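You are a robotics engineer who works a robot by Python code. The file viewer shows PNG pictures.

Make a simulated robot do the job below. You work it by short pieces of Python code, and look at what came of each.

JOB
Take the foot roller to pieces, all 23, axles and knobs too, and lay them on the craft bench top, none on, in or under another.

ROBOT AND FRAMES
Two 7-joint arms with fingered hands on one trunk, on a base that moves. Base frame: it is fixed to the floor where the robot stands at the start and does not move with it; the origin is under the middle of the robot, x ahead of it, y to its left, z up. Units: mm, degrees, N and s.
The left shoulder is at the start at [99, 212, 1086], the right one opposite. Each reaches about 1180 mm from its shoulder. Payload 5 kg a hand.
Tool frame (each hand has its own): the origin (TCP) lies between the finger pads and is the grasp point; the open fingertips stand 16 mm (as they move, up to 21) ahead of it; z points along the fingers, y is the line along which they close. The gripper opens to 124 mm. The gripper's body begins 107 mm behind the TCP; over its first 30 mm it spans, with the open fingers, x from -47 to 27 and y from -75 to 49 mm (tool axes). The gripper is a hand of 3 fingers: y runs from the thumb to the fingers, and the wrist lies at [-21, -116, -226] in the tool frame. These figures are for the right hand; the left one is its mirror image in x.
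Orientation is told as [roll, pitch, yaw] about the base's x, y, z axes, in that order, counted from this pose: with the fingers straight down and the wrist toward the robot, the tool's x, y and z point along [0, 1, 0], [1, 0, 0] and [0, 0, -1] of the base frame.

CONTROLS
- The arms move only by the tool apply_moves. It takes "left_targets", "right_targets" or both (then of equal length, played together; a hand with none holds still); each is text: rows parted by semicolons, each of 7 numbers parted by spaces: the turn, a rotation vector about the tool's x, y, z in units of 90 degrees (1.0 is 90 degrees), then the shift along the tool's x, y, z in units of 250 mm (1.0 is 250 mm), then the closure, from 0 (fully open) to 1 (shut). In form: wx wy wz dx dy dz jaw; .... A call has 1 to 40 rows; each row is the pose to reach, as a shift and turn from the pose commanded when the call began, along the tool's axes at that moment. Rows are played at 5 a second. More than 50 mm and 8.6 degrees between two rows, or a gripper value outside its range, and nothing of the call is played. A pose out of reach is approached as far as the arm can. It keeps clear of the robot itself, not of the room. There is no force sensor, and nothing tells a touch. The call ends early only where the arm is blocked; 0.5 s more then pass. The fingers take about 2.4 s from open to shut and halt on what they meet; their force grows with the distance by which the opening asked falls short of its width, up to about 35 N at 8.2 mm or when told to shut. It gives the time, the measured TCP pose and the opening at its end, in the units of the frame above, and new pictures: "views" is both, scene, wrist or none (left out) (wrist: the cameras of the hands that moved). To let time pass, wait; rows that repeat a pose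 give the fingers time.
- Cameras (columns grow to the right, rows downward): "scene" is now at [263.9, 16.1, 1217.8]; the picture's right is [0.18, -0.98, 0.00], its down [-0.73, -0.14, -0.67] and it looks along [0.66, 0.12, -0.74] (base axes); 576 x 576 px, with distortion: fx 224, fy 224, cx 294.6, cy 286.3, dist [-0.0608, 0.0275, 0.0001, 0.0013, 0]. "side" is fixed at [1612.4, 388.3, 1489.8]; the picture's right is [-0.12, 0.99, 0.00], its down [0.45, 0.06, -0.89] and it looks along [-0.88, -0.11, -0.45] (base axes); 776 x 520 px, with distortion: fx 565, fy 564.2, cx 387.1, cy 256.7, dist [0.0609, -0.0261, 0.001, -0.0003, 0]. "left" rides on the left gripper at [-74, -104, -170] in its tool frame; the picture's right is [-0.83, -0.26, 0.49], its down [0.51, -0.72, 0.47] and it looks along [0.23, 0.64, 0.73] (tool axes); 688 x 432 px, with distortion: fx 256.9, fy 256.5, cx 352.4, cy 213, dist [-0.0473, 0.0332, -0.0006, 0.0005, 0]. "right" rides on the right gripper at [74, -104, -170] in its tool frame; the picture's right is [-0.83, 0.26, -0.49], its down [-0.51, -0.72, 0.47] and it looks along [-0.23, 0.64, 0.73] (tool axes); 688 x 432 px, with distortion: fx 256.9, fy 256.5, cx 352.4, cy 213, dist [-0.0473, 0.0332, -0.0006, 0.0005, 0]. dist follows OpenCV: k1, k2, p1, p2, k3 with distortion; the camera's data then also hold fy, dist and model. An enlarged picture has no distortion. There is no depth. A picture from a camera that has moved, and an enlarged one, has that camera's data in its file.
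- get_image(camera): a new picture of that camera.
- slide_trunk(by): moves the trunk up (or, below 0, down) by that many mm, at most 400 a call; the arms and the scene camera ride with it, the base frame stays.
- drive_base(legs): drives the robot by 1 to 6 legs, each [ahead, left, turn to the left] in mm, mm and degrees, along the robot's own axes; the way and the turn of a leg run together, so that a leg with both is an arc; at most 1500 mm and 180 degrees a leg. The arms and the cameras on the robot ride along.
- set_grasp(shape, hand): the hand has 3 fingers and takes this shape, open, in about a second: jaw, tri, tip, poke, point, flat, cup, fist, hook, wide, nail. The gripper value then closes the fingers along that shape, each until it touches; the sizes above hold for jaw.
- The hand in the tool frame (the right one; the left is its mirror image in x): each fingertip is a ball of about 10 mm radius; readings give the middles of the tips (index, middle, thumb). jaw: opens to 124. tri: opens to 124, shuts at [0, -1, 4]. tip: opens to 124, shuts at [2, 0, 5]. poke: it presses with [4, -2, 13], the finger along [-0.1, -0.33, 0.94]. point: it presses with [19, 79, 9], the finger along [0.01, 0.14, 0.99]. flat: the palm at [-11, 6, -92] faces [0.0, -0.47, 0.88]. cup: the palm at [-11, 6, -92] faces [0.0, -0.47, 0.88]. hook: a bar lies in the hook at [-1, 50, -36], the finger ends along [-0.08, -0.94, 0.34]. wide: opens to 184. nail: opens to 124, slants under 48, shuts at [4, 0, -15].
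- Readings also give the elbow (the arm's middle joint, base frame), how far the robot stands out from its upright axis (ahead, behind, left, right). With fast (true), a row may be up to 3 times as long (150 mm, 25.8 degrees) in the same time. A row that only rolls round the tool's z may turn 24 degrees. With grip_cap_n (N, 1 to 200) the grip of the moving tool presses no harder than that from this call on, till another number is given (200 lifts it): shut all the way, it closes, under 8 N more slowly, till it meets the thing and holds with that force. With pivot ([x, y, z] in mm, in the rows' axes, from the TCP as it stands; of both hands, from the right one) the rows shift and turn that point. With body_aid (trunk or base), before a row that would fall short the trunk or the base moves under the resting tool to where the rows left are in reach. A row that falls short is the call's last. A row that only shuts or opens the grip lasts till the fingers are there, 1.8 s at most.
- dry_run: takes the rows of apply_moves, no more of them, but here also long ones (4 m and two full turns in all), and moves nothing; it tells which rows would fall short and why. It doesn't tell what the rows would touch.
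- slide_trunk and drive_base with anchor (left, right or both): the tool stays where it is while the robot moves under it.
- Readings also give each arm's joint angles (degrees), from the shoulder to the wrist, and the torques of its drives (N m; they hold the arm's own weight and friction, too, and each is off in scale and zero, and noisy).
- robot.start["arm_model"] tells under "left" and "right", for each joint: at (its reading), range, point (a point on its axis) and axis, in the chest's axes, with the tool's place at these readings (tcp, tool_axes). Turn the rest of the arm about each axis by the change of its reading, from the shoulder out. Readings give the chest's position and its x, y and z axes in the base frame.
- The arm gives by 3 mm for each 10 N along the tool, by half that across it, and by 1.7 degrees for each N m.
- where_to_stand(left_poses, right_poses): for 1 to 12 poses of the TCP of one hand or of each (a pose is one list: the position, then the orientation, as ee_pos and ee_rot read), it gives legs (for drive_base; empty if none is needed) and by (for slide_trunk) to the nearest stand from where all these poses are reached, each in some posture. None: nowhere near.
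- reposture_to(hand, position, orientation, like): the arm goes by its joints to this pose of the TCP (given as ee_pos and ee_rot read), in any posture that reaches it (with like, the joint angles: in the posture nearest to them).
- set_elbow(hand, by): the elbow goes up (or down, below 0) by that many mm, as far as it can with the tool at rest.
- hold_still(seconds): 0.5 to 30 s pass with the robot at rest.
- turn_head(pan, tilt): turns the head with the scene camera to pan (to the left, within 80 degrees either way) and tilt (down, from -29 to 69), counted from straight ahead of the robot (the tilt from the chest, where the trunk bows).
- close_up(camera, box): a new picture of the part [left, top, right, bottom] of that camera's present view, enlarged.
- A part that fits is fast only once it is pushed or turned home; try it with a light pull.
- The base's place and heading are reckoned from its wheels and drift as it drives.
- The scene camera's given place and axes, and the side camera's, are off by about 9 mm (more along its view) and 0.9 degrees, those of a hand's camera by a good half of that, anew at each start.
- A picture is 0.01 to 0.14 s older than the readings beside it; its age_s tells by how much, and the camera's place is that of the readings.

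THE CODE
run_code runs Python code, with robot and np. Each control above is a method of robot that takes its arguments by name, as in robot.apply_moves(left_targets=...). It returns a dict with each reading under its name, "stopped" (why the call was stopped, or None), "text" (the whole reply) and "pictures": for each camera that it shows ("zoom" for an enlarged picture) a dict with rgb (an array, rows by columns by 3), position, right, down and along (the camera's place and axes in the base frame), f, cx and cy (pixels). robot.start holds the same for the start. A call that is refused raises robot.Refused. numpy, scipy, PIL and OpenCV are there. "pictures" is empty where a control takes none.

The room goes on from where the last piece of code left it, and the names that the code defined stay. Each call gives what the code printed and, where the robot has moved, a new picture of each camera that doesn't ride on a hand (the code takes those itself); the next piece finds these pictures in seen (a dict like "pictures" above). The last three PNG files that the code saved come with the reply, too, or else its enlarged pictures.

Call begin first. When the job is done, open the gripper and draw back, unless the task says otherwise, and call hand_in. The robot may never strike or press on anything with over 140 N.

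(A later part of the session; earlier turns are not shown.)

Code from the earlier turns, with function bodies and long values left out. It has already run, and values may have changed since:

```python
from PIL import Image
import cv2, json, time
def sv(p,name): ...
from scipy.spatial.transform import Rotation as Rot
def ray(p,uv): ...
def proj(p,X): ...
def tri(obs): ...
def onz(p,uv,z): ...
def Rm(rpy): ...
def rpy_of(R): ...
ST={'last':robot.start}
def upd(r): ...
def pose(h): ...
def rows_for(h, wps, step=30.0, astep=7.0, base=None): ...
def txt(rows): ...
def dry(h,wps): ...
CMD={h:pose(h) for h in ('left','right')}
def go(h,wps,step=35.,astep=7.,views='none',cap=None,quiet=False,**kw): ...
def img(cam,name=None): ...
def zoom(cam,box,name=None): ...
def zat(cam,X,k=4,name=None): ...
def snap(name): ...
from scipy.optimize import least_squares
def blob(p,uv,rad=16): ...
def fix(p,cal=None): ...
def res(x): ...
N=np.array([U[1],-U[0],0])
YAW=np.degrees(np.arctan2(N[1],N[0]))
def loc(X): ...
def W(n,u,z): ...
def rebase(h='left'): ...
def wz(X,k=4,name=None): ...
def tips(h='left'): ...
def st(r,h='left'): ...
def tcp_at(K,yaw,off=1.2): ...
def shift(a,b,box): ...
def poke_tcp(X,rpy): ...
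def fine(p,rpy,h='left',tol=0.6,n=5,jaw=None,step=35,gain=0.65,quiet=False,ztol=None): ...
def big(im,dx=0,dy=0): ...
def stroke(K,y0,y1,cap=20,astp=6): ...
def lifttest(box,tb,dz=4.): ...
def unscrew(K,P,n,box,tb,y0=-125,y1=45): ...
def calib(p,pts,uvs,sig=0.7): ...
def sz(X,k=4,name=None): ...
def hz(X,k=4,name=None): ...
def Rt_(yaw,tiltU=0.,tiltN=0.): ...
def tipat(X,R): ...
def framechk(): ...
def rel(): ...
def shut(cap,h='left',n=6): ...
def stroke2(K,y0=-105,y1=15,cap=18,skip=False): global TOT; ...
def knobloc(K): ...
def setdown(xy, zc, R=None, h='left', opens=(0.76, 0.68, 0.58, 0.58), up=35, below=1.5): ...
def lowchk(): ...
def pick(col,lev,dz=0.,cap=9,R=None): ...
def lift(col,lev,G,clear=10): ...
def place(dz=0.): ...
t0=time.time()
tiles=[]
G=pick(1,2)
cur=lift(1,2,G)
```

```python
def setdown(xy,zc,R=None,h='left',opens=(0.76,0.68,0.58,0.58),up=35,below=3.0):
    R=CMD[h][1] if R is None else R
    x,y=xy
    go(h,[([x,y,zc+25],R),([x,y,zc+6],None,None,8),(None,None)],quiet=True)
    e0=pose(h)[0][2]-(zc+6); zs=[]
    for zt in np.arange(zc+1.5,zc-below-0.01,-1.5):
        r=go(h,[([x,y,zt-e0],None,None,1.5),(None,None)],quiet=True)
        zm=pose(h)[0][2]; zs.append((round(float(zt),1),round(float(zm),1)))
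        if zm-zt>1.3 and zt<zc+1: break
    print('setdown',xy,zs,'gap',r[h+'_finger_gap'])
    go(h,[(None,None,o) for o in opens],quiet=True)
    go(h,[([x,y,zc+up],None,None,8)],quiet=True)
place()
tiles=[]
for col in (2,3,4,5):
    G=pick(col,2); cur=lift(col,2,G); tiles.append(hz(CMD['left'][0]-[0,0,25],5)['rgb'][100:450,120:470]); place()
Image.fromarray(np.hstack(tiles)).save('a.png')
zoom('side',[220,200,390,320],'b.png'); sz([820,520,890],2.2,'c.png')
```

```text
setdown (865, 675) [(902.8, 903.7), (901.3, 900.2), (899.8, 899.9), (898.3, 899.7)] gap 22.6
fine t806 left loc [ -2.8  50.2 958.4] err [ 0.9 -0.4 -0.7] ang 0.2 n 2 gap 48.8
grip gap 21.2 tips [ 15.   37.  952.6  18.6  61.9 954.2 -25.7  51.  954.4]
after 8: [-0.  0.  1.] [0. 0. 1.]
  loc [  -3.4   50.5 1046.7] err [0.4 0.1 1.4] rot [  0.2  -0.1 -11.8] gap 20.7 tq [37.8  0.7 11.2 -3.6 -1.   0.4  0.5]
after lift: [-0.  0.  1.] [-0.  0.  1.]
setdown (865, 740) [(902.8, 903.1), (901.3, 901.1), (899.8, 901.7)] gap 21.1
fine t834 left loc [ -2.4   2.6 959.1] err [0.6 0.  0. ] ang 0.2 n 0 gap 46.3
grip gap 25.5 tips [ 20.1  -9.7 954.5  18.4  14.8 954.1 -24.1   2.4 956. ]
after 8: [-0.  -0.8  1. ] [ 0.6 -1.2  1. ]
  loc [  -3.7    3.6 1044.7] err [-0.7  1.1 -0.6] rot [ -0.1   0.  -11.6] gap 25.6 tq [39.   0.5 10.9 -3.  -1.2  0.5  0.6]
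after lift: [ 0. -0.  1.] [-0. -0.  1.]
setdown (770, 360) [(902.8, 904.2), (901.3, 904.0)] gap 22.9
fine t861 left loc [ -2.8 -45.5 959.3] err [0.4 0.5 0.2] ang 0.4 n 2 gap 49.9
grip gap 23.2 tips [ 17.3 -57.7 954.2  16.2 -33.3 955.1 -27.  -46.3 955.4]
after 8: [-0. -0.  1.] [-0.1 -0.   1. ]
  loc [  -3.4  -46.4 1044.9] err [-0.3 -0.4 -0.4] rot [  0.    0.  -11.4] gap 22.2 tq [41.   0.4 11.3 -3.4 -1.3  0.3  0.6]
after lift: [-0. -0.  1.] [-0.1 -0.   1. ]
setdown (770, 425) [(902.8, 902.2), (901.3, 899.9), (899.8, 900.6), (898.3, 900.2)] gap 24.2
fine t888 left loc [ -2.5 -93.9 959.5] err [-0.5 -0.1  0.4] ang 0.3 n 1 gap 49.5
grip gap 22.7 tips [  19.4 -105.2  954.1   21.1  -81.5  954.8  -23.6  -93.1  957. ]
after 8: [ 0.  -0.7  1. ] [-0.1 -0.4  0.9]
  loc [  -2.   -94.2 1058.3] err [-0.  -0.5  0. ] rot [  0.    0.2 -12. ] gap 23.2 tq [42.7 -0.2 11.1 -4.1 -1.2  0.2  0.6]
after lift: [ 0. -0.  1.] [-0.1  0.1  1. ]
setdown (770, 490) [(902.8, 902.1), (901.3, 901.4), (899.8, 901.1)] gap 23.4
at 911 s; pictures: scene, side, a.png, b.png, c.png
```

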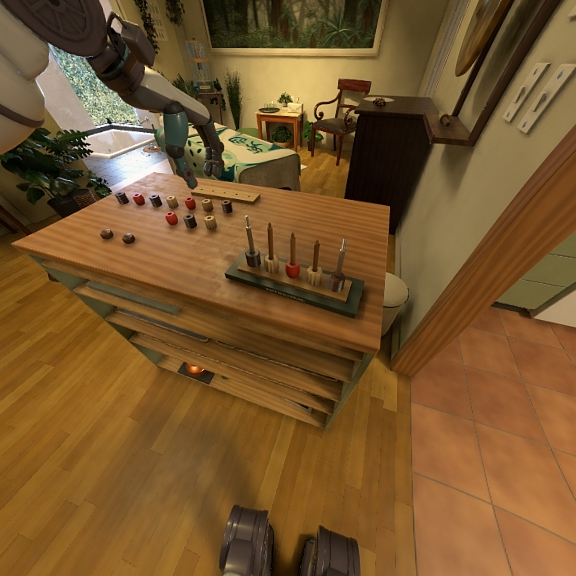

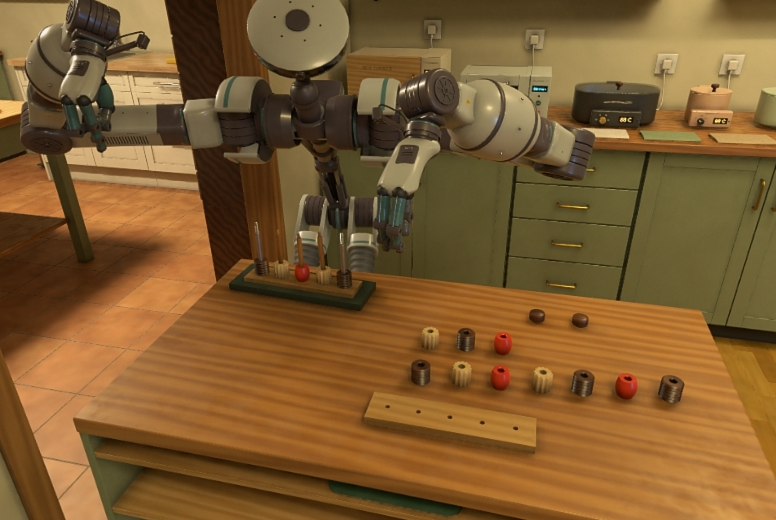

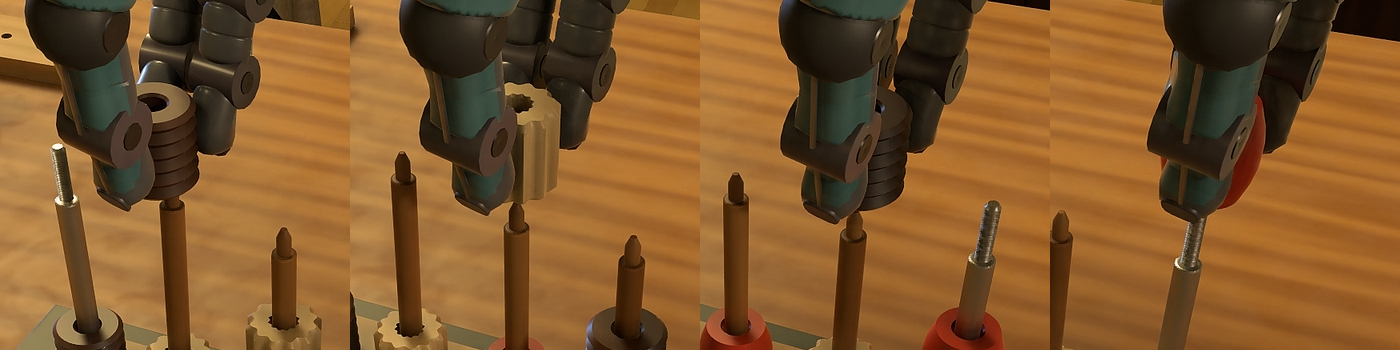

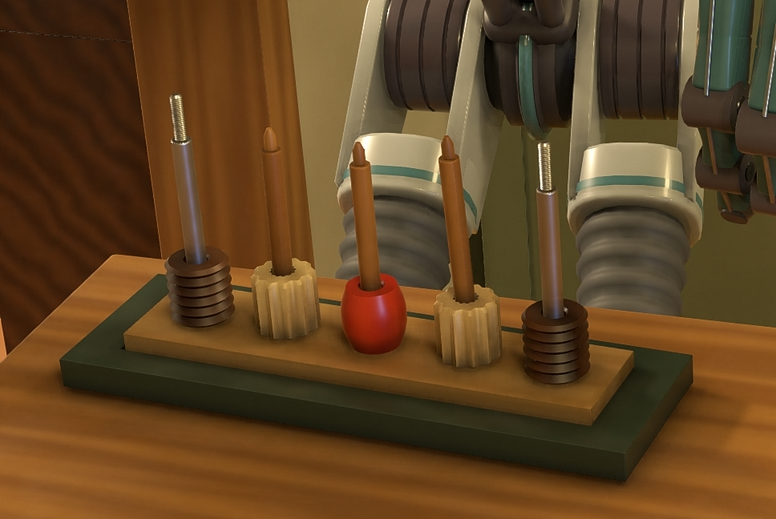

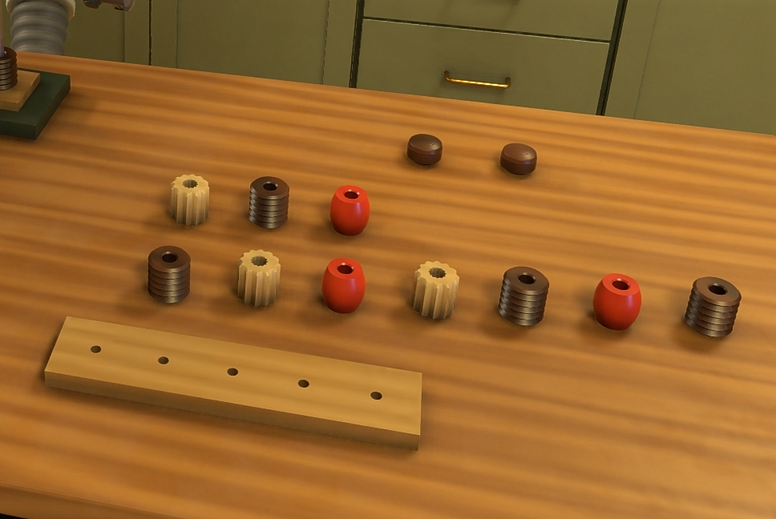

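```python
def Rh(az,pitch=0.):
    d=np.array([np.cos(np.radians(az))*np.cos(np.radians(pitch)),np.sin(np.radians(az))*np.cos(np.radians(pitch)),-np.sin(np.radians(pitch))])
    y=np.array([-np.sin(np.radians(az)),np.cos(np.radians(az)),0]); return np.stack([np.cross(y,d),y,d],1)
RH=Rh(YAW)
print(RH, rpy_of(RH))
print(dry('left',[(W(-20,150,1120),Rh(YAW-20,40)),(W(-50,60,1080),RH),(W(-50,50,985),RH),(W(-7,50,985),RH),(W(-7,50,1080),RH),(W(-7,-46,1080),RH),(W(-7,-46,985),RH),(W(-50,-46,985),RH),(W(-7,-94,985),RH),(W(-7,-94,1100),RH),([780,250,1100],Rh(-50,45)),([850,250,1000],[0,0,-97]),([850,250,896],None),([850,30,896],None)]))
b=hz(W(0,25,960),4,'b.png'); c=sz(W(0,25,960),7,'c.png')
```

```text
[[ 0.   0.2  1. ]
 [ 0.   1.  -0.2]
 [-1.   0.  -0. ]] [-90.    0.   78.2]
left hand would fall short: row 1, 2, 3, 4, 5, 6, 7, 8, 9, 10, 11 (row 1: joint 4 at its end (1 is at the shoulder); short by 22.0 mm and 14.0 degrees; another posture of the arm reaches the last pose; with body_aid the robot looks for a place from which the rows are in reach)
left fingertips at the last pose, as now bent (base frame): [[833.0, 1.0, 890.0], [858.0, -3.0, 890.0], [855.0, 65.0, 892.0]]
at 911 s; pictures: scene, side, b.png, c.png
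```

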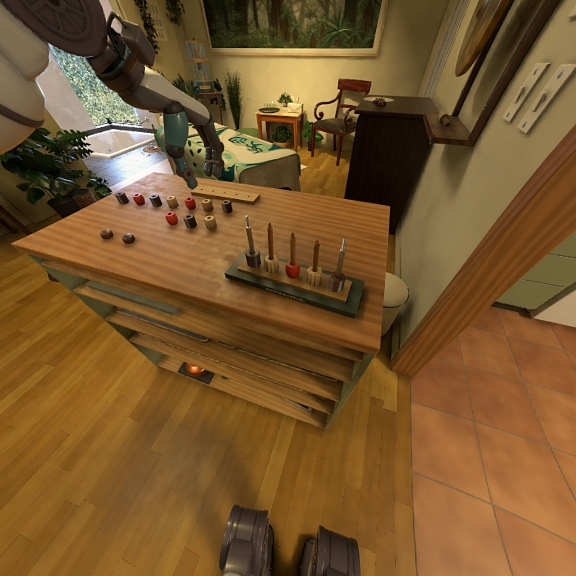

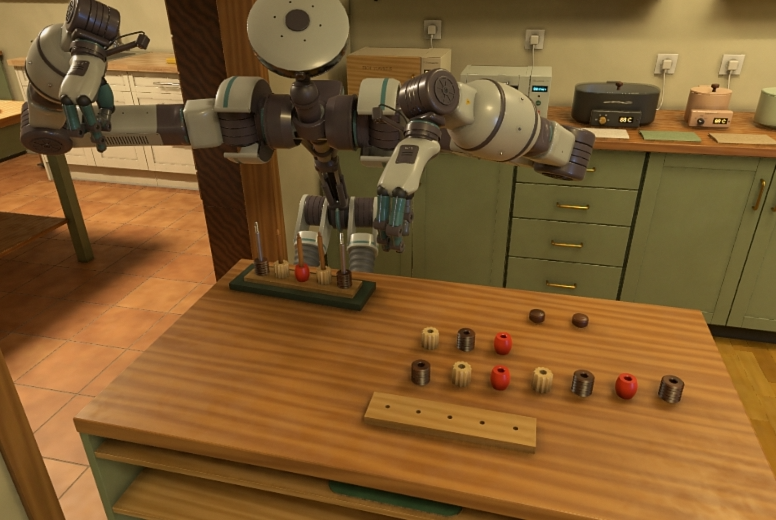

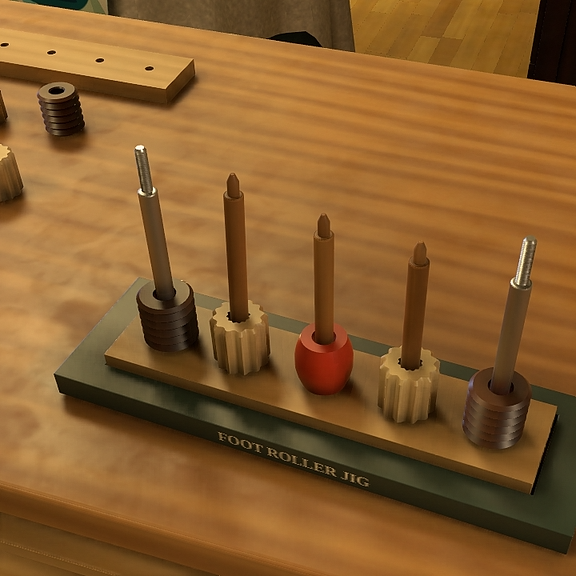

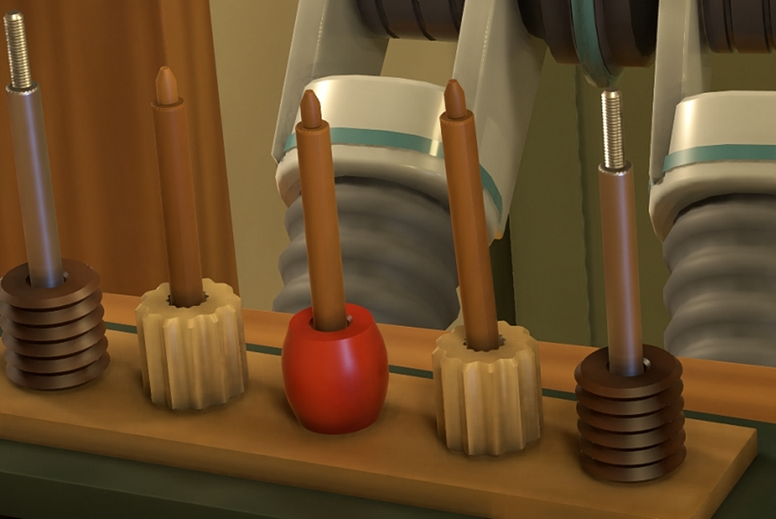

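```python
def PL(p,R): return [float(v) for v in p]+[float(v) for v in (rpy_of(R) if np.ndim(R)==2 else R)]
poses=[PL(W(-50,50,985),RH),PL(W(-7,50,1080),RH),PL(W(-50,-46,985),RH),PL(W(-7,-94,1080),RH),PL(W(-50,98,985),RH),PL([820,250,896],[0,0,-97]),PL([820,30,896],[0,0,-97])]
print(robot.where_to_stand(left_poses=poses)['text'])
print(robot.where_to_stand(left_poses=poses[:1])['text'])
print(ST['last']['text'])
```

```text
legs: [[75.0, 150.0, 0.0]]
by: 100.0
legs: []
by: 100.0
time: 910.9
left_ee_pos: [698.4, 297.0, 1065.1]
left_ee_rot: [0.3, -0.1, -11.6]
left_finger_gap: 46.1
left_shape: tri
left_fingertips: [[-13.2, 32.3, 4.8], [12.3, 32.7, 5.1], [0.1, -34.3, 2.9]]
left_joint angles: [117.8, 66.4, -58.9, 117.3, 76.1, -84.1, 36.8]
left_joint torques: [35.79, 2.91, 12.57, -0.46, -0.51, 0.89, 0.54]
left_elbow: [313.5, 640.4, 1110.8]
right_ee_pos: [538.9, -340.2, 1172.0]
right_ee_rot: [-0.3, 0.2, 0.1]
right_finger_gap: 0.0
right_shape: poke
right_fingertips: [[4.1, 0.2, 4.0], [-13.7, -3.7, -56.7], [7.3, -4.1, -50.6]]
right_joint angles: [117.6, 73.8, -37.2, 129.5, -92.4, 104.8, -130.2]
right_joint torques: [19.81, 3.48, 11.1, -4.69, -0.5, -1.15, 0.08]
right_elbow: [249.4, -663.5, 1125.5]
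left joints allow a turn about the tool's z of: [190.0, -140.0]
trunk travel left (down, up): [-307.0, 257.0]
robot x, y, heading: [1.0, 0.3, -0.1]
stands out: [781.0, 293.0, 728.0, 756.0]
chest position: [77.2, 0.1, 1129.3]
chest axes: [[0.8229, 0.0002, -0.5681], [-0.0001, 1.0, 0.0002], [0.5681, -0.0001, 0.8229]]
head pan, tilt: [10.5, 48.0]
at 911 s; pictures: scene, side
```

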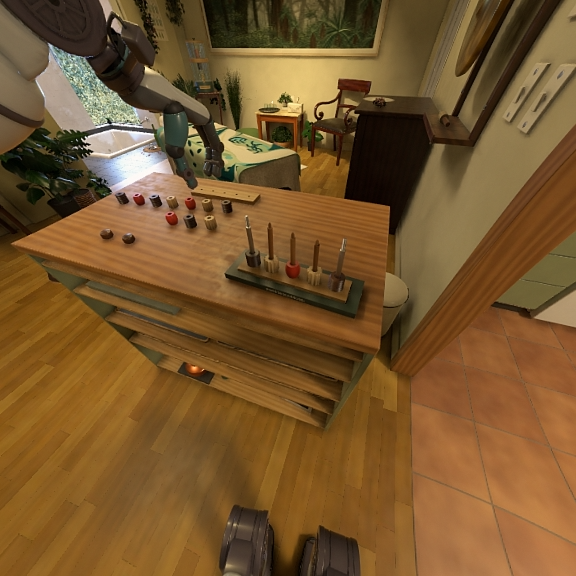

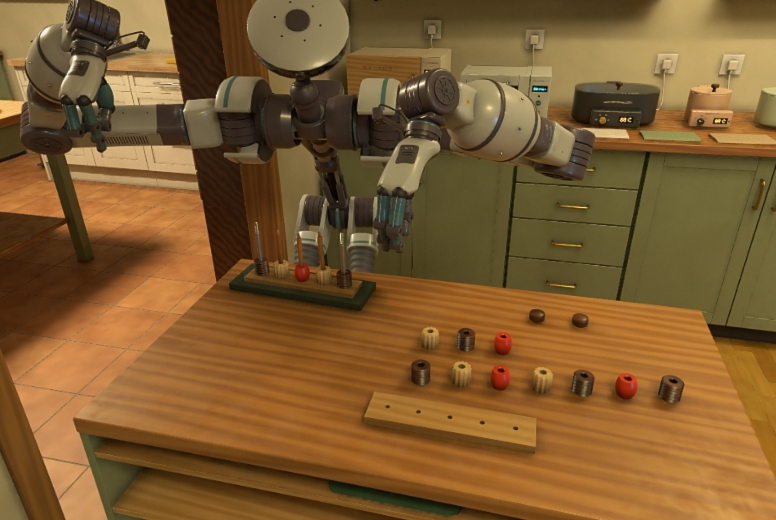

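```python
r=upd(robot.slide_trunk(by=160)); print(r['text']); rebase('left'); rebase('right')
PATH=[(W(-10,150,1120),Rh(YAW-20,40)),(W(-40,50,1060),RH),(W(-40,50,985),RH),(W(-7,50,985),RH),(W(-7,50,1060),RH),(W(-7,-46,1060),RH),(W(-7,-46,985),RH),(W(-40,-46,985),RH),(W(-7,-94,985),RH),(W(-7,-94,1080),RH),([780,250,1100],Rh(-50,45)),([850,250,1000],[0,0,-97]),([850,250,896],None),([850,30,896],None)]
print(dry('left',PATH))
```

```text
time: 913.4
left_ee_pos: [701.7, 300.0, 1222.4]
left_ee_rot: [-0.2, -0.1, -11.8]
left_finger_gap: 46.1
left_shape: tri
left_fingertips: [[-13.2, 32.3, 4.8], [12.3, 32.7, 5.1], [0.1, -34.3, 2.9]]
left_joint angles: [91.7, 57.0, -38.2, 112.5, 68.8, -93.8, 30.9]
left_joint torques: [40.91, 6.93, 11.22, 3.21, -0.43, 0.86, 0.59]
left_elbow: [334.6, 600.2, 1196.3]
right_ee_pos: [540.7, -339.3, 1328.9]
right_ee_rot: [-0.2, 0.0, 0.1]
right_finger_gap: 0.0
right_shape: poke
right_fingertips: [[4.1, 0.2, 4.0], [-13.7, -3.7, -56.7], [7.3, -4.1, -50.6]]
right_joint angles: [99.7, 67.4, -29.3, 126.5, -97.7, 109.4, -132.3]
right_joint torques: [23.71, 6.23, 10.42, -3.02, -0.55, -1.08, 0.14]
right_elbow: [264.3, -646.4, 1260.0]
trunk travel left (down, up): [-467.0, 97.0]
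robot x, y, heading: [1.1, 0.4, -0.1]
stands out: [784.0, 260.0, 697.0, 741.0]
chest position: [46.0, 1.3, 1283.4]
chest axes: [[0.9136, 0.0001, -0.4067], [-0.0001, 1.0, 0.0], [0.4067, 0.0, 0.9136]]
head pan, tilt: [10.5, 48.0]
left hand would fall short: row 1, 2, 3, 4, 5, 6, 7, 8, 9, 10, 11 (row 1: joint 4 at its end (1 is at the shoulder); short by 21.0 mm and 11.0 degrees; another posture of the arm reaches the last pose; with body_aid the robot looks for a place from which the rows are in reach)
left fingertips at the last pose, as now bent (base frame): [[831.0, 1.0, 890.0], [856.0, -3.0, 890.0], [853.0, 65.0, 893.0]]
at 913 s; pictures: scene, side
```

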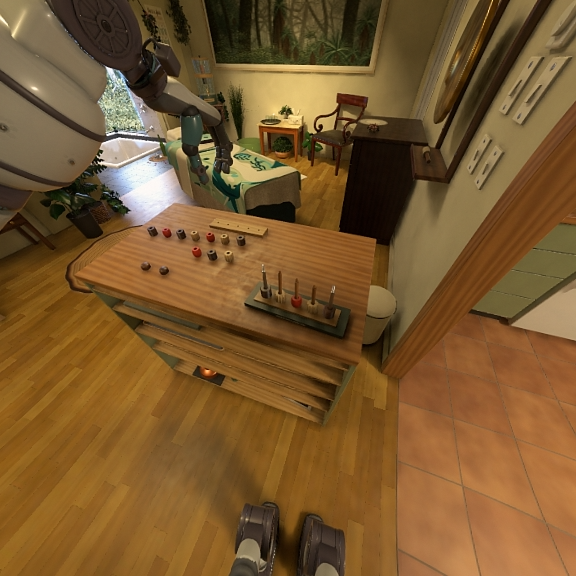

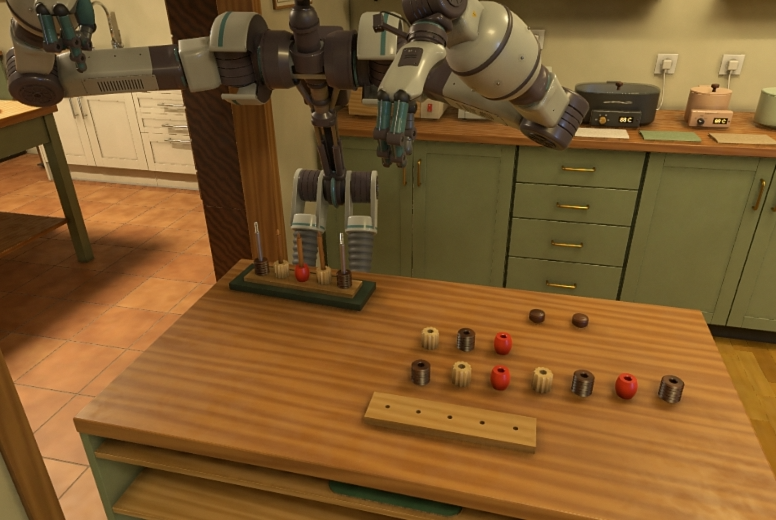

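```python
AM=robot.start['arm_model']
def fk(h,q,chest=None):
    m=AM[h]; r=ST['last']
    cp,ca=(np.array(r['chest position']),np.array(r['chest axes']).T) if chest is None else chest
    R=np.eye(3); t=np.zeros(3); pts=[]
    for i in range(7):
        p=np.array(m['point'][i]); pts.append(cp+ca@(R@p+t))
        Ri=Rot.from_rotvec(np.array(m['axis'][i])*np.radians(q[i]-m['at'][i])).as_matrix()
        t=R@(p-Ri@p)+t; R=R@Ri
    return cp+ca@(R@np.array(m['tcp'])+t), ca@R@np.array(m['tool_axes']).T, np.array(pts)
q=ST['last']['left_joint angles']; p,R,pts=fk('left',q); print(p,rpy_of(R),pts[3],pose('left')[0])
def ik(h,p,R,q0,w=0.02):
    rg=np.array(AM[h]['range']); q0=np.clip(q0,rg[:,0]+.01,rg[:,1]-.01)
    def f(q):
        a,B,_=fk(h,q); return np.r_[a-p,200*Rot.from_matrix(R.T@B).as_rotvec(),w*(q-q0)]
    s=least_squares(f,q0,bounds=(rg[:,0],rg[:,1])); return s.x,np.linalg.norm(s.fun[:6])
def follow(h,wps,q=None,show=True):
    q=np.array(ST['last'][h+'_joint angles']) if q is None else q
    pc,Rc,_=fk(h,q)
    for w in wps:
        p=np.array(w[0],float); R=Rc if w[1] is None else (w[1] if np.ndim(w[1])==2 else Rm(w[1]))
        rv=Rot.from_matrix(Rc.T@R).as_rotvec(); n=int(max(1,np.linalg.norm(p-pc)/40,np.linalg.norm(rv)/0.15)); em=0
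        for i in range(1,n+1):
            q,e=ik(h,pc+(p-pc)*i/n,Rc@Rot.from_rotvec(rv*i/n).as_matrix(),q); em=max(em,e)
        pc,Rc=p,R; pts=fk(h,q)[2]
        if show: print('%.1f'%em,q.round(0),'elb',pts[3].round(0),'wr',pts[5].round(0))
    return q
rng=np.random.default_rng(0); rg=np.array(AM['left']['range'])
for k in range(12):
    q,e=ik('left',W(-7,50,985),RH,rng.uniform(rg[:,0],rg[:,1]),w=0.001)
    if e<1: print(q.round(0),fk('left',q)[2][3].round(0))
follow('left',[([760,200,1150],Rm([0,0,0])),([760,100,1100],Rh(YAW,45)),(W(40,50,1075),RH),(W(-40,50,1065),RH)]+PATH[2:]);
```

```text
[ 702.1  301.5 1221.7] [ -0.1  -0.  -11.7] [ 333.3  602.2 1195.5] [ 701.7  300.  1222.4]
[ 67.  41. -91. 130. 133. 115.   1.] [328. 501. 997.]
[  1. -23. -11. 130. 107.  25. -47.] [-75.  20. 859.]
[ 26.  27. -46. 130. -65. -82. 159.] [108. 407. 839.]
[  46.   38.  -68.  130.  -57. -101.  169.] [228. 482. 913.]
0.0 [ 92.  44. -47. 110.  52. -97.  48.] elb [ 408.  528. 1160.] wr [ 644.  221. 1376.]
0.0 [ 105.   35.  -84.  118.   30. -115.  162.] elb [ 474.  455. 1217.] wr [ 565.   22. 1244.]
5.4 [  70.   39.  -79.  133.  -41. -112.  170.] elb [ 351.  489. 1007.] wr [ 400.   51. 1054.]
0.0 [  61.   42.  -79.  141.  -51. -115.  167.] elb [299. 504. 975.] wr [ 322.   67. 1044.]
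0.0 [  50.   41.  -75.  134.  -57. -107.  172.] elb [239. 501. 934.] wr [322.  67. 964.]
0.0 [  51.   39.  -73.  130.  -55. -105.  172.] elb [253. 491. 933.] wr [354.  60. 964.]
0.0 [  56.   39.  -70.  137.  -51. -108.  164.] elb [280. 487. 946.] wr [ 354.   60. 1039.]
0.0 [  57.   26.  -75.  133.  -58. -114.  157.] elb [315. 389. 906.] wr [ 334.  -34. 1039.]
0.0 [  53.   27.  -78.  126.  -60. -111.  166.] elb [285. 401. 893.] wr [334. -34. 964.]
0.0 [  51.   28.  -80.  129.  -63. -113.  165.] elb [271. 409. 889.] wr [302. -27. 964.]
0.0 [  53.   21.  -80.  123.  -63. -113.  164.] elb [294. 353. 878.] wr [324. -81. 964.]
0.0 [  56.   18.  -75.  131.  -63. -115.  151.] elb [322. 328. 887.] wr [ 324.  -81. 1059.]
0.0 [ 75.  61. -47. 120.  37. -67. 109.] elb [ 280.  617. 1133.] wr [ 579.  309. 1244.]
0.0 [ 95.  35. -57.  59. 102. -92. -76.] elb [ 458.  463. 1163.] wr [ 885.  362. 1225.]
0.0 [ 90.  33. -58.  55. 100. -86. -82.] elb [ 451.  451. 1121.] wr [ 885.  362. 1121.]
0.0 [ 91.  20. -62.  58.  95. -79. -67.] elb [ 493.  349. 1109.] wr [ 885.  142. 1121.]
at 913 s; pictures: none, as the robot has not moved
```

```python
def Rg(pitch,az=YAW):
    # pitch: 90 = fingers down, 0 = level; thumb on the left
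    R=Rh(az,pitch); return np.stack([-R[:,0],-R[:,1],R[:,2]],1)
print(rpy_of(Rg(90)))
PATH=[([740,250,1160],Rg(90)),(W(60,60,1130),Rg(45)),(W(0,50,1090),Rg(0)),(W(-40,50,1070),Rg(0)),(W(-40,50,985),Rg(0)),(W(-7,50,985),None),(W(-7,50,1060),None),(W(-40,-46,1060),None),(W(-40,-46,985),None),(W(-7,-94,985),None),(W(-7,-94,1100),None),([720,150,1110],Rg(45)),([850,250,1000],Rg(90)),([850,250,896],None),([850,30,896],None)]
follow('left',PATH); print(dry('left',PATH))
```

```text
[   0.     0.  -101.8]
0.0 [  93.   40.  -39.   82.  102. -107.  -59.] elb [ 430.  503. 1163.] wr [ 785.  359. 1385.]
0.0 [ 68.  48. -28. 125.  78. -69. -60.] elb [ 320.  556. 1058.] wr [ 548.  267. 1305.]
0.0 [ 27.  54. -17. 139.  52. -19. -86.] elb [114. 593. 987.] wr [ 408.  286. 1111.]
0.0 [ 17.  56. -13. 143.  50. -15. -87.] elb [ 67. 605. 999.] wr [ 369.  294. 1091.]
0.0 [ 16.  58. -23. 136.  47.  -3. -92.] elb [  58.  609. 1005.] wr [ 369.  294. 1006.]
0.0 [ 23.  56. -27. 133.  49.  -5. -92.] elb [ 90. 602. 995.] wr [ 401.  287. 1006.]
0.0 [ 24.  55. -20. 138.  49. -14. -86.] elb [100. 600. 994.] wr [ 401.  287. 1081.]
6.8 [ 23.  40. -24. 144.  35. -26. -86.] elb [ 87. 508. 898.] wr [ 356.  203. 1074.]
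0.0 [ 17.  40. -27. 139.  33. -18. -90.] elb [ 52. 511. 899.] wr [ 349.  200. 1006.]
0.0 [ 22.  31. -31. 136.  29. -24. -91.] elb [ 83. 447. 857.] wr [ 372.  146. 1006.]
3.2 [ 31.  28. -28. 144.  30. -41. -84.] elb [152. 422. 852.] wr [ 375.  147. 1119.]
0.0 [ 64.  39. -19. 117.  76. -77. -71.] elb [ 332.  504. 1004.] wr [ 602.  293. 1285.]
0.0 [  88.   27.  -34.   57.   83. -105.  -80.] elb [ 470.  410. 1111.] wr [ 895.  359. 1225.]
0.0 [  83.   26.  -35.   53.   81. -100.  -87.] elb [ 456.  402. 1073.] wr [ 895.  359. 1122.]
0.0 [ 83.  12. -40.  56.  76. -92. -73.] elb [ 484.  293. 1058.] wr [ 895.  139. 1121.]
left hand would fall short: row 9, 12 (row 9: joint 4 at its end (1 is at the shoulder); short by 21.0 mm and 0.0 degrees; another posture of the arm reaches the last pose; with body_aid the robot looks for a place from which the rows are in reach)
left fingertips at the last pose, as now bent (base frame): [[829.0, 2.0, 890.0], [853.0, -4.0, 890.0], [855.0, 64.0, 893.0]]
at 913 s; pictures: scene, side
```

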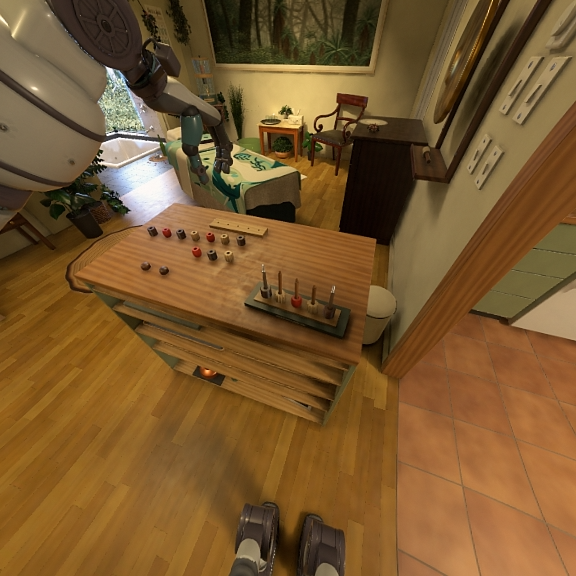

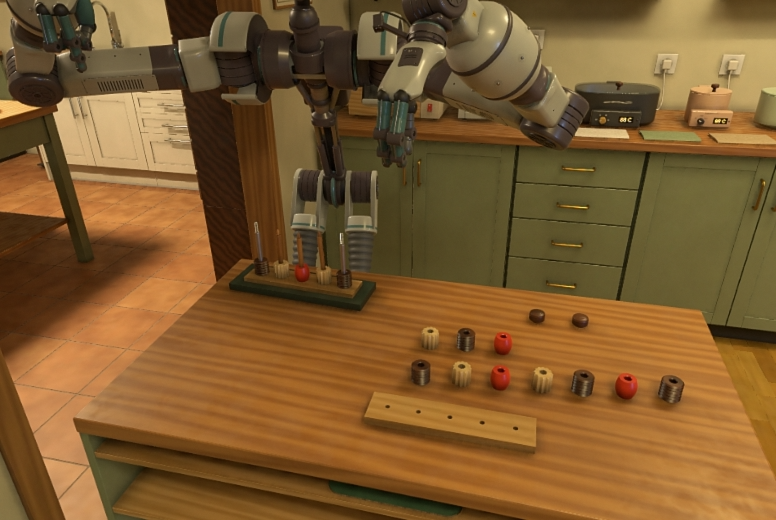

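```python
AX={}
for k,(pb,pc_,qb,qc) in {2:((233,174),(453,82),(239,318),(484,346)),3:((323,214),(310,91),(324,340),(330,326)),4:((420,243),(165,68),(411,365),(187,302)),5:((530,239),(14,16),(504,387),(45,283)),1:((140,147),(612,94),(166,291),(627,372))}.items():
    T,e=tri([(b,pb),(c,pc_)]); B,e2=tri([(b,qb),(c,qc)]); AX[k]=(T,B); print(k,loc(T),loc(B),e,e2)
r=upd(robot.slide_trunk(by=55)); rebase('left'); rebase('right'); print(r['chest position'])
path=[([720,250,1180],Rg(90),0.72),(W(50,60,1130),Rg(45)),(W(-10,50,1085),Rg(0)),(W(-45,50,1060),Rg(0))]
print(dry('left',path+[(W(-45,50,985),None)]))
go('left',path[:2],astep=8); r=go('left',path[2:]+[(None,None)],astep=6); print(r['left_joint angles'],r['left_elbow'])
img('left','l.png')
```

```text
2 [  -1.    49.2 1024.5] [ -4.5  51.7 937.2] [0.3, 0.3] [0.0, 0.0]
3 [  -1.5    2.7 1015. ] [ -2.4   2.1 936.9] [0.3, 0.3] [0.1, 0.1]
4 [  -4.3  -46.2 1014.4] [ -2.8 -46.6 937.1] [0.3, 0.3] [0.3, 0.3]
5 [   0.1  -93.2 1026.9] [ -0.4 -94.8 937.5] [0.1, 0.1] [0.9, 0.9]
1 [  -1.7   98.8 1027.5] [ -0.9  99.2 938.1] [0.6, 0.6] [0.0, 0.0]
[19.1, -0.8, 1342.8]
every row is in reach
left fingertips at the last pose, as now bent (base frame): [[560.0, 103.0, 975.0], [559.0, 102.0, 1000.0], [571.0, 168.0, 988.0]]
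t919 left pos [ 655.7  124.1 1133.6] err [-0.4 -1.5  3.6] rot [  45.2    0.  -102. ] gap 34.4
t922 left pos [ 560.1  135.  1064.8] err [-1.  -0.3  4.8] rot [  90.3   -0.1 -102. ] gap 34.4
[12.4, 58.2, -24.4, 134.8, 45.3, -4.4, -86.9] [57.2, 609.6, 1071.8]
at 922 s; pictures: scene, side, l.png
```

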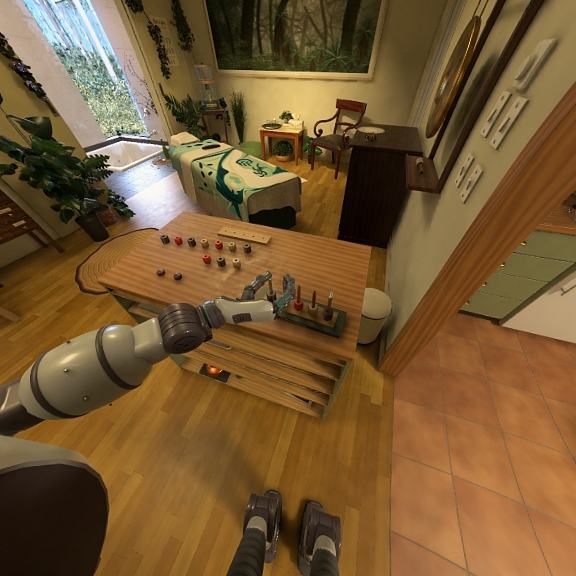

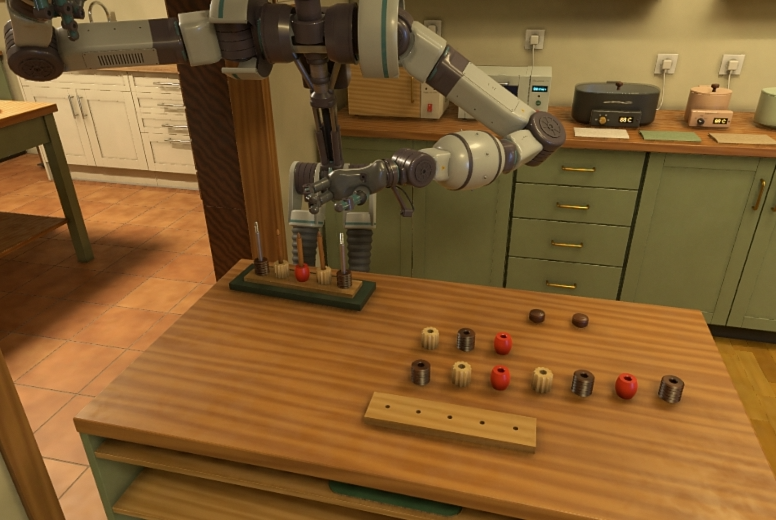

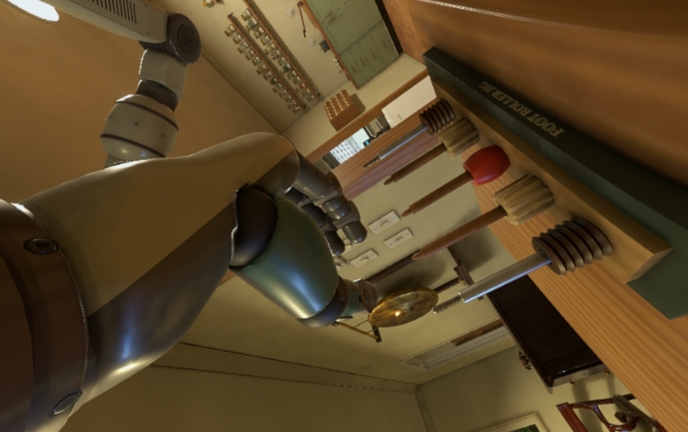

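```python
RG=Rg(0)
def axpt(k,z):
    T,B=AX[k]; return B+(T-B)*(z-B[2])/(T[2]-B[2])
A=axpt(2,984); G=A-N*4.5
rebase('left')
go('left',[(G-N*38,RG,0.8,15),(None,None)],quiet=True); fine(G-N*25,RG,step=6,n=3,tol=0.8)
go('left',[(G,None,None,3),(None,None)],quiet=True); fine(G,RG,n=2,tol=0.9); print(tips(),loc(A))
wz(A,3,'a.png'); sz(A,7,'b.png'); hz(A,7,'c.png')
```

```text
fine t926 left loc [-31.5  49.2 983.3] err [ 0.4 -1.3 -0.7] ang 0.4 n 3 gap 25.0
fine t929 left loc [ -9.   52.2 983.4] err [-1.4  2.2 -0.6] ang 0.3 n 2 gap 25.0
[[ -4.3  31.  971. ]
 [ -4.1  30.3 995.5]
 [ -4.9  76.1 983.1]] [ -2.6  50.3 984. ]
at 929 s; pictures: scene, side, a.png, b.png, c.png
```

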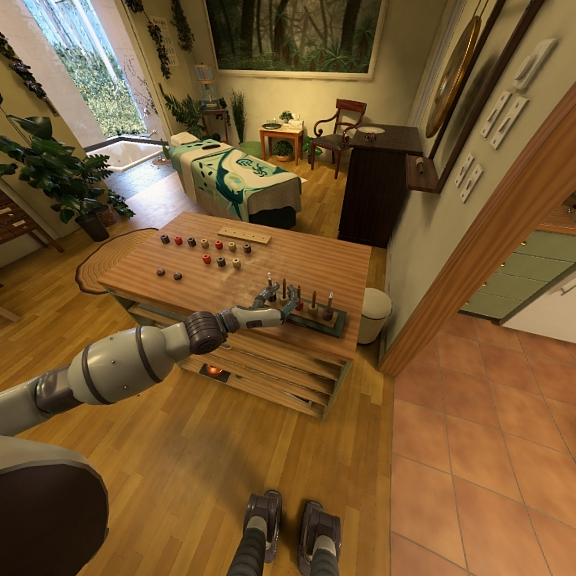

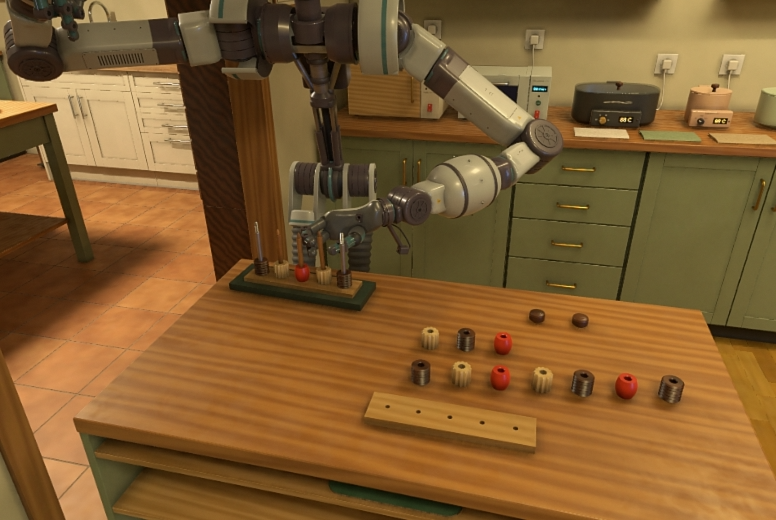

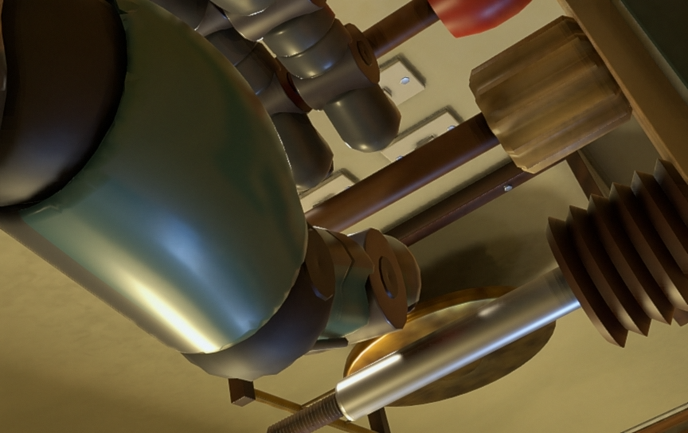

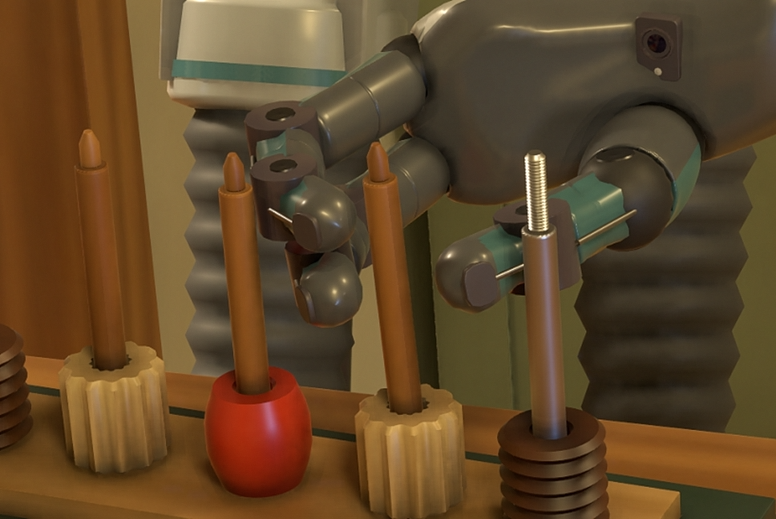

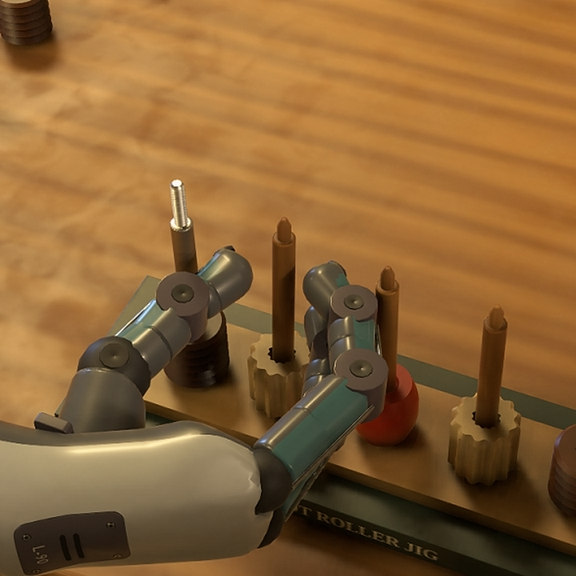

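```python
fine(G,RG,n=6,tol=0.8,gain=0.5); print(tips())
r=shut(6,n=8); st(r); print(tips())
a1=sz(A,7)['rgb']; b1=hz(A,7)['rgb']
r=go('left',[(G+[0,0,10],None,None,2),(None,None)],quiet=True); st(r)
a2=sz(A,7)['rgb']; b2=hz(A,7)['rgb']
Image.fromarray(np.vstack([a1,a2])).save('a.png'); Image.fromarray(np.hstack([b1,b2])).save('b.png'); wz(A,3,'c.png')
```

```text
fine t930 left loc [ -7.9  50.5 984.8] err [-0.7  0.3  0.8] ang 0.4 n 2 gap 25.0
[[ -3.2  29.1 972.6]
 [ -3.   28.7 997.1]
 [ -3.8  74.3 984.2]]
  loc [ -8.1  50.8 985. ] err [-0.9  0.5  1. ] rot [  89.9   -0.4 -101.8] gap 5.5 tq [20.7 15.7  9.5 19.5  0.5  1.5  0.6]
[[ -3.3  40.  972.2]
 [ -4.4  39.9 998.5]
 [ -5.5  65.4 985.2]]
  loc [ -7.2  50.2 993.5] err [-0.1 -0.2 -0.5] rot [  89.9   -0.4 -101.8] gap 5.4 tq [19.8 15.7  9.7 19.5  0.6  1.4  0.6]
at 934 s; pictures: scene, side, a.png, b.png, c.png
```

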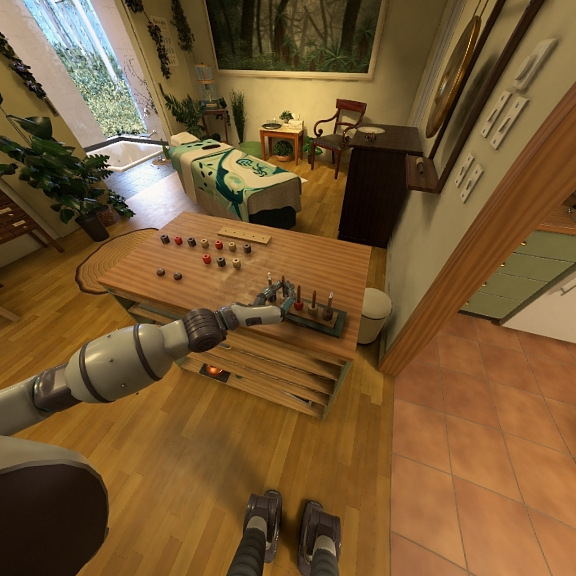

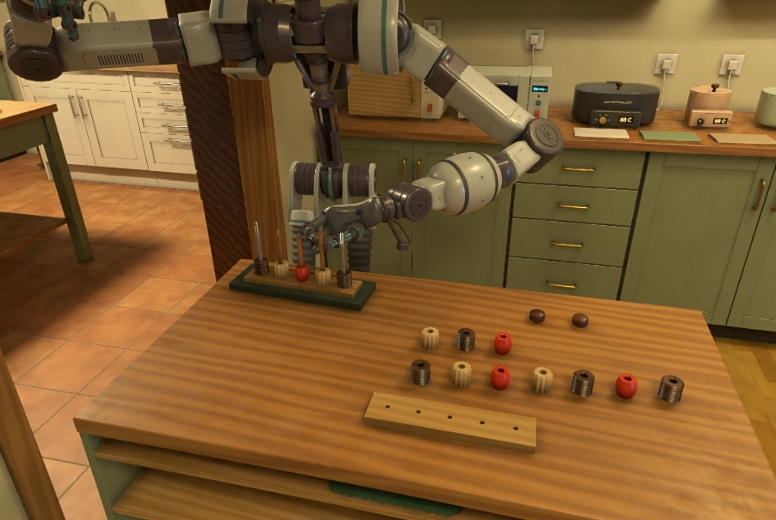

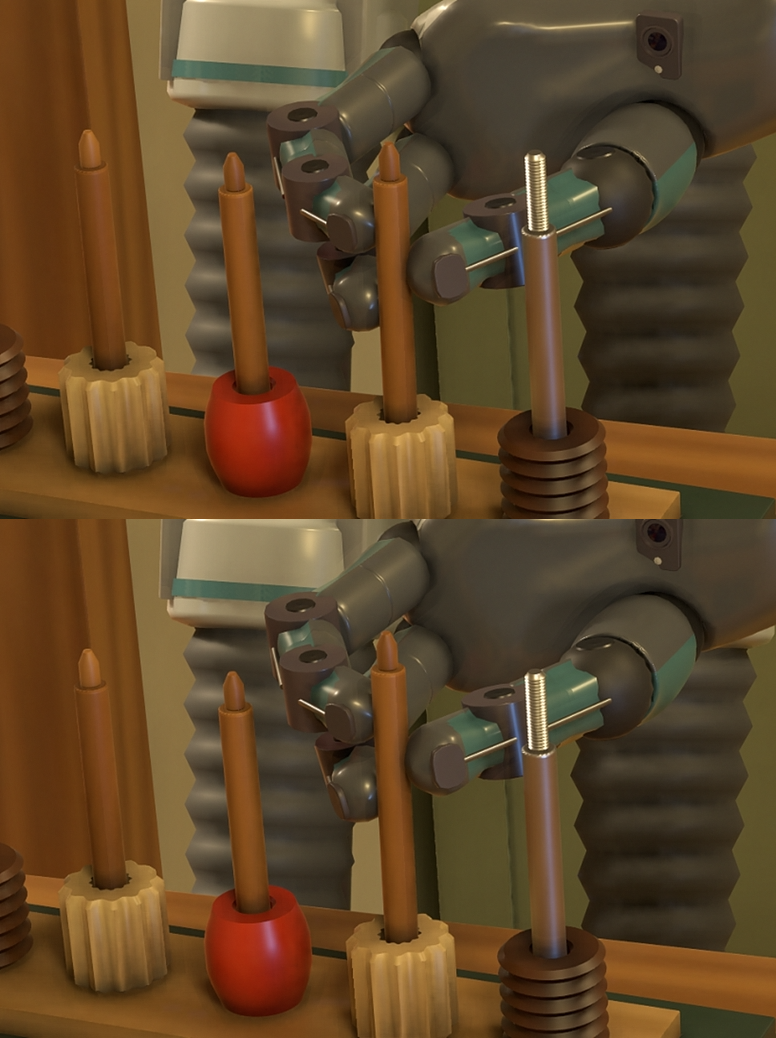

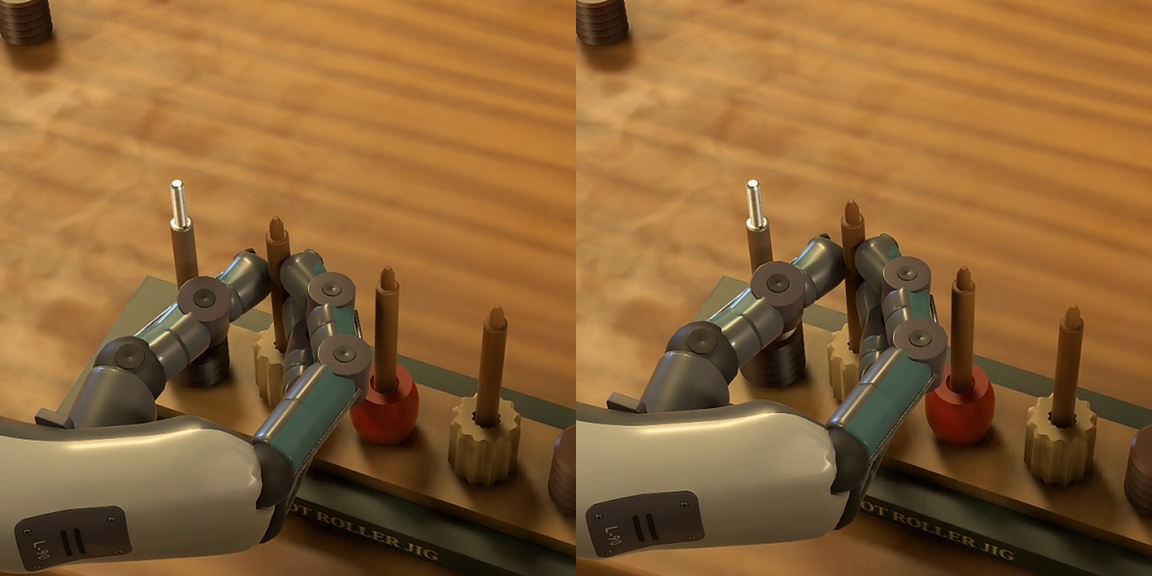

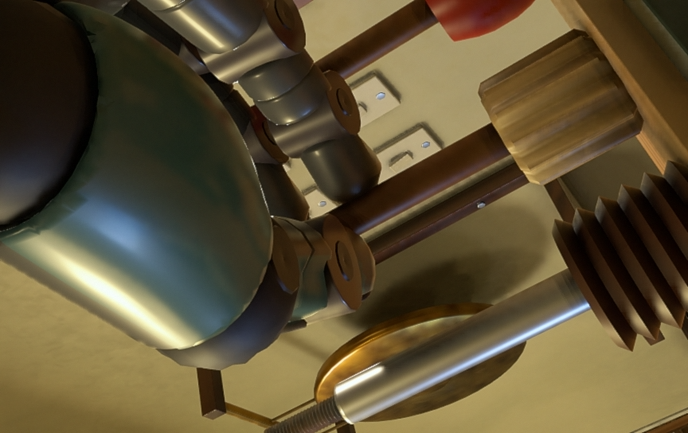

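```python
r=go('left',[(G+[0,0,45],None,None,3),(None,None)],quiet=True); st(r)
sz(A,6,'a.png')
XA=800
path=[(G+[0,0,140],None,None,12),([700,190,1125],Rg(40)),([XA,245,1040],Rg(90)),([XA,245,925],None,None,20),(None,None)]
print(dry('left',path[:-1]+[([XA,245,896],None)]))
r=go('left',path[:2],astep=6,quiet=True); r=go('left',path[2:],astep=6); print(r['left_elbow'])
b=sz([XA,245,915],6,'b.png'); a=wz([XA,245,915],2,'c.png')
```

```text
loc [  -6.6   51.9 1029.5] err [0.6 1.6 0.5] rot [  89.9   -0.4 -101.8] gap 6.7 tq [20.9 15.8  9.4 18.8  0.6  1.4  0.6]
every row is in reach
left fingertips at the last pose, as now bent (base frame): [[785.0, 238.0, 893.0], [810.0, 231.0, 893.0], [802.0, 258.0, 894.0]]
t944 left pos [798.9 246.2 926.9] err [-1.1  1.2  1.9] rot [  -0.1   -0.1 -101.7] gap 6.7
[412.8, 446.1, 1148.3]
at 944 s; pictures: scene, side, a.png, b.png, c.png
```

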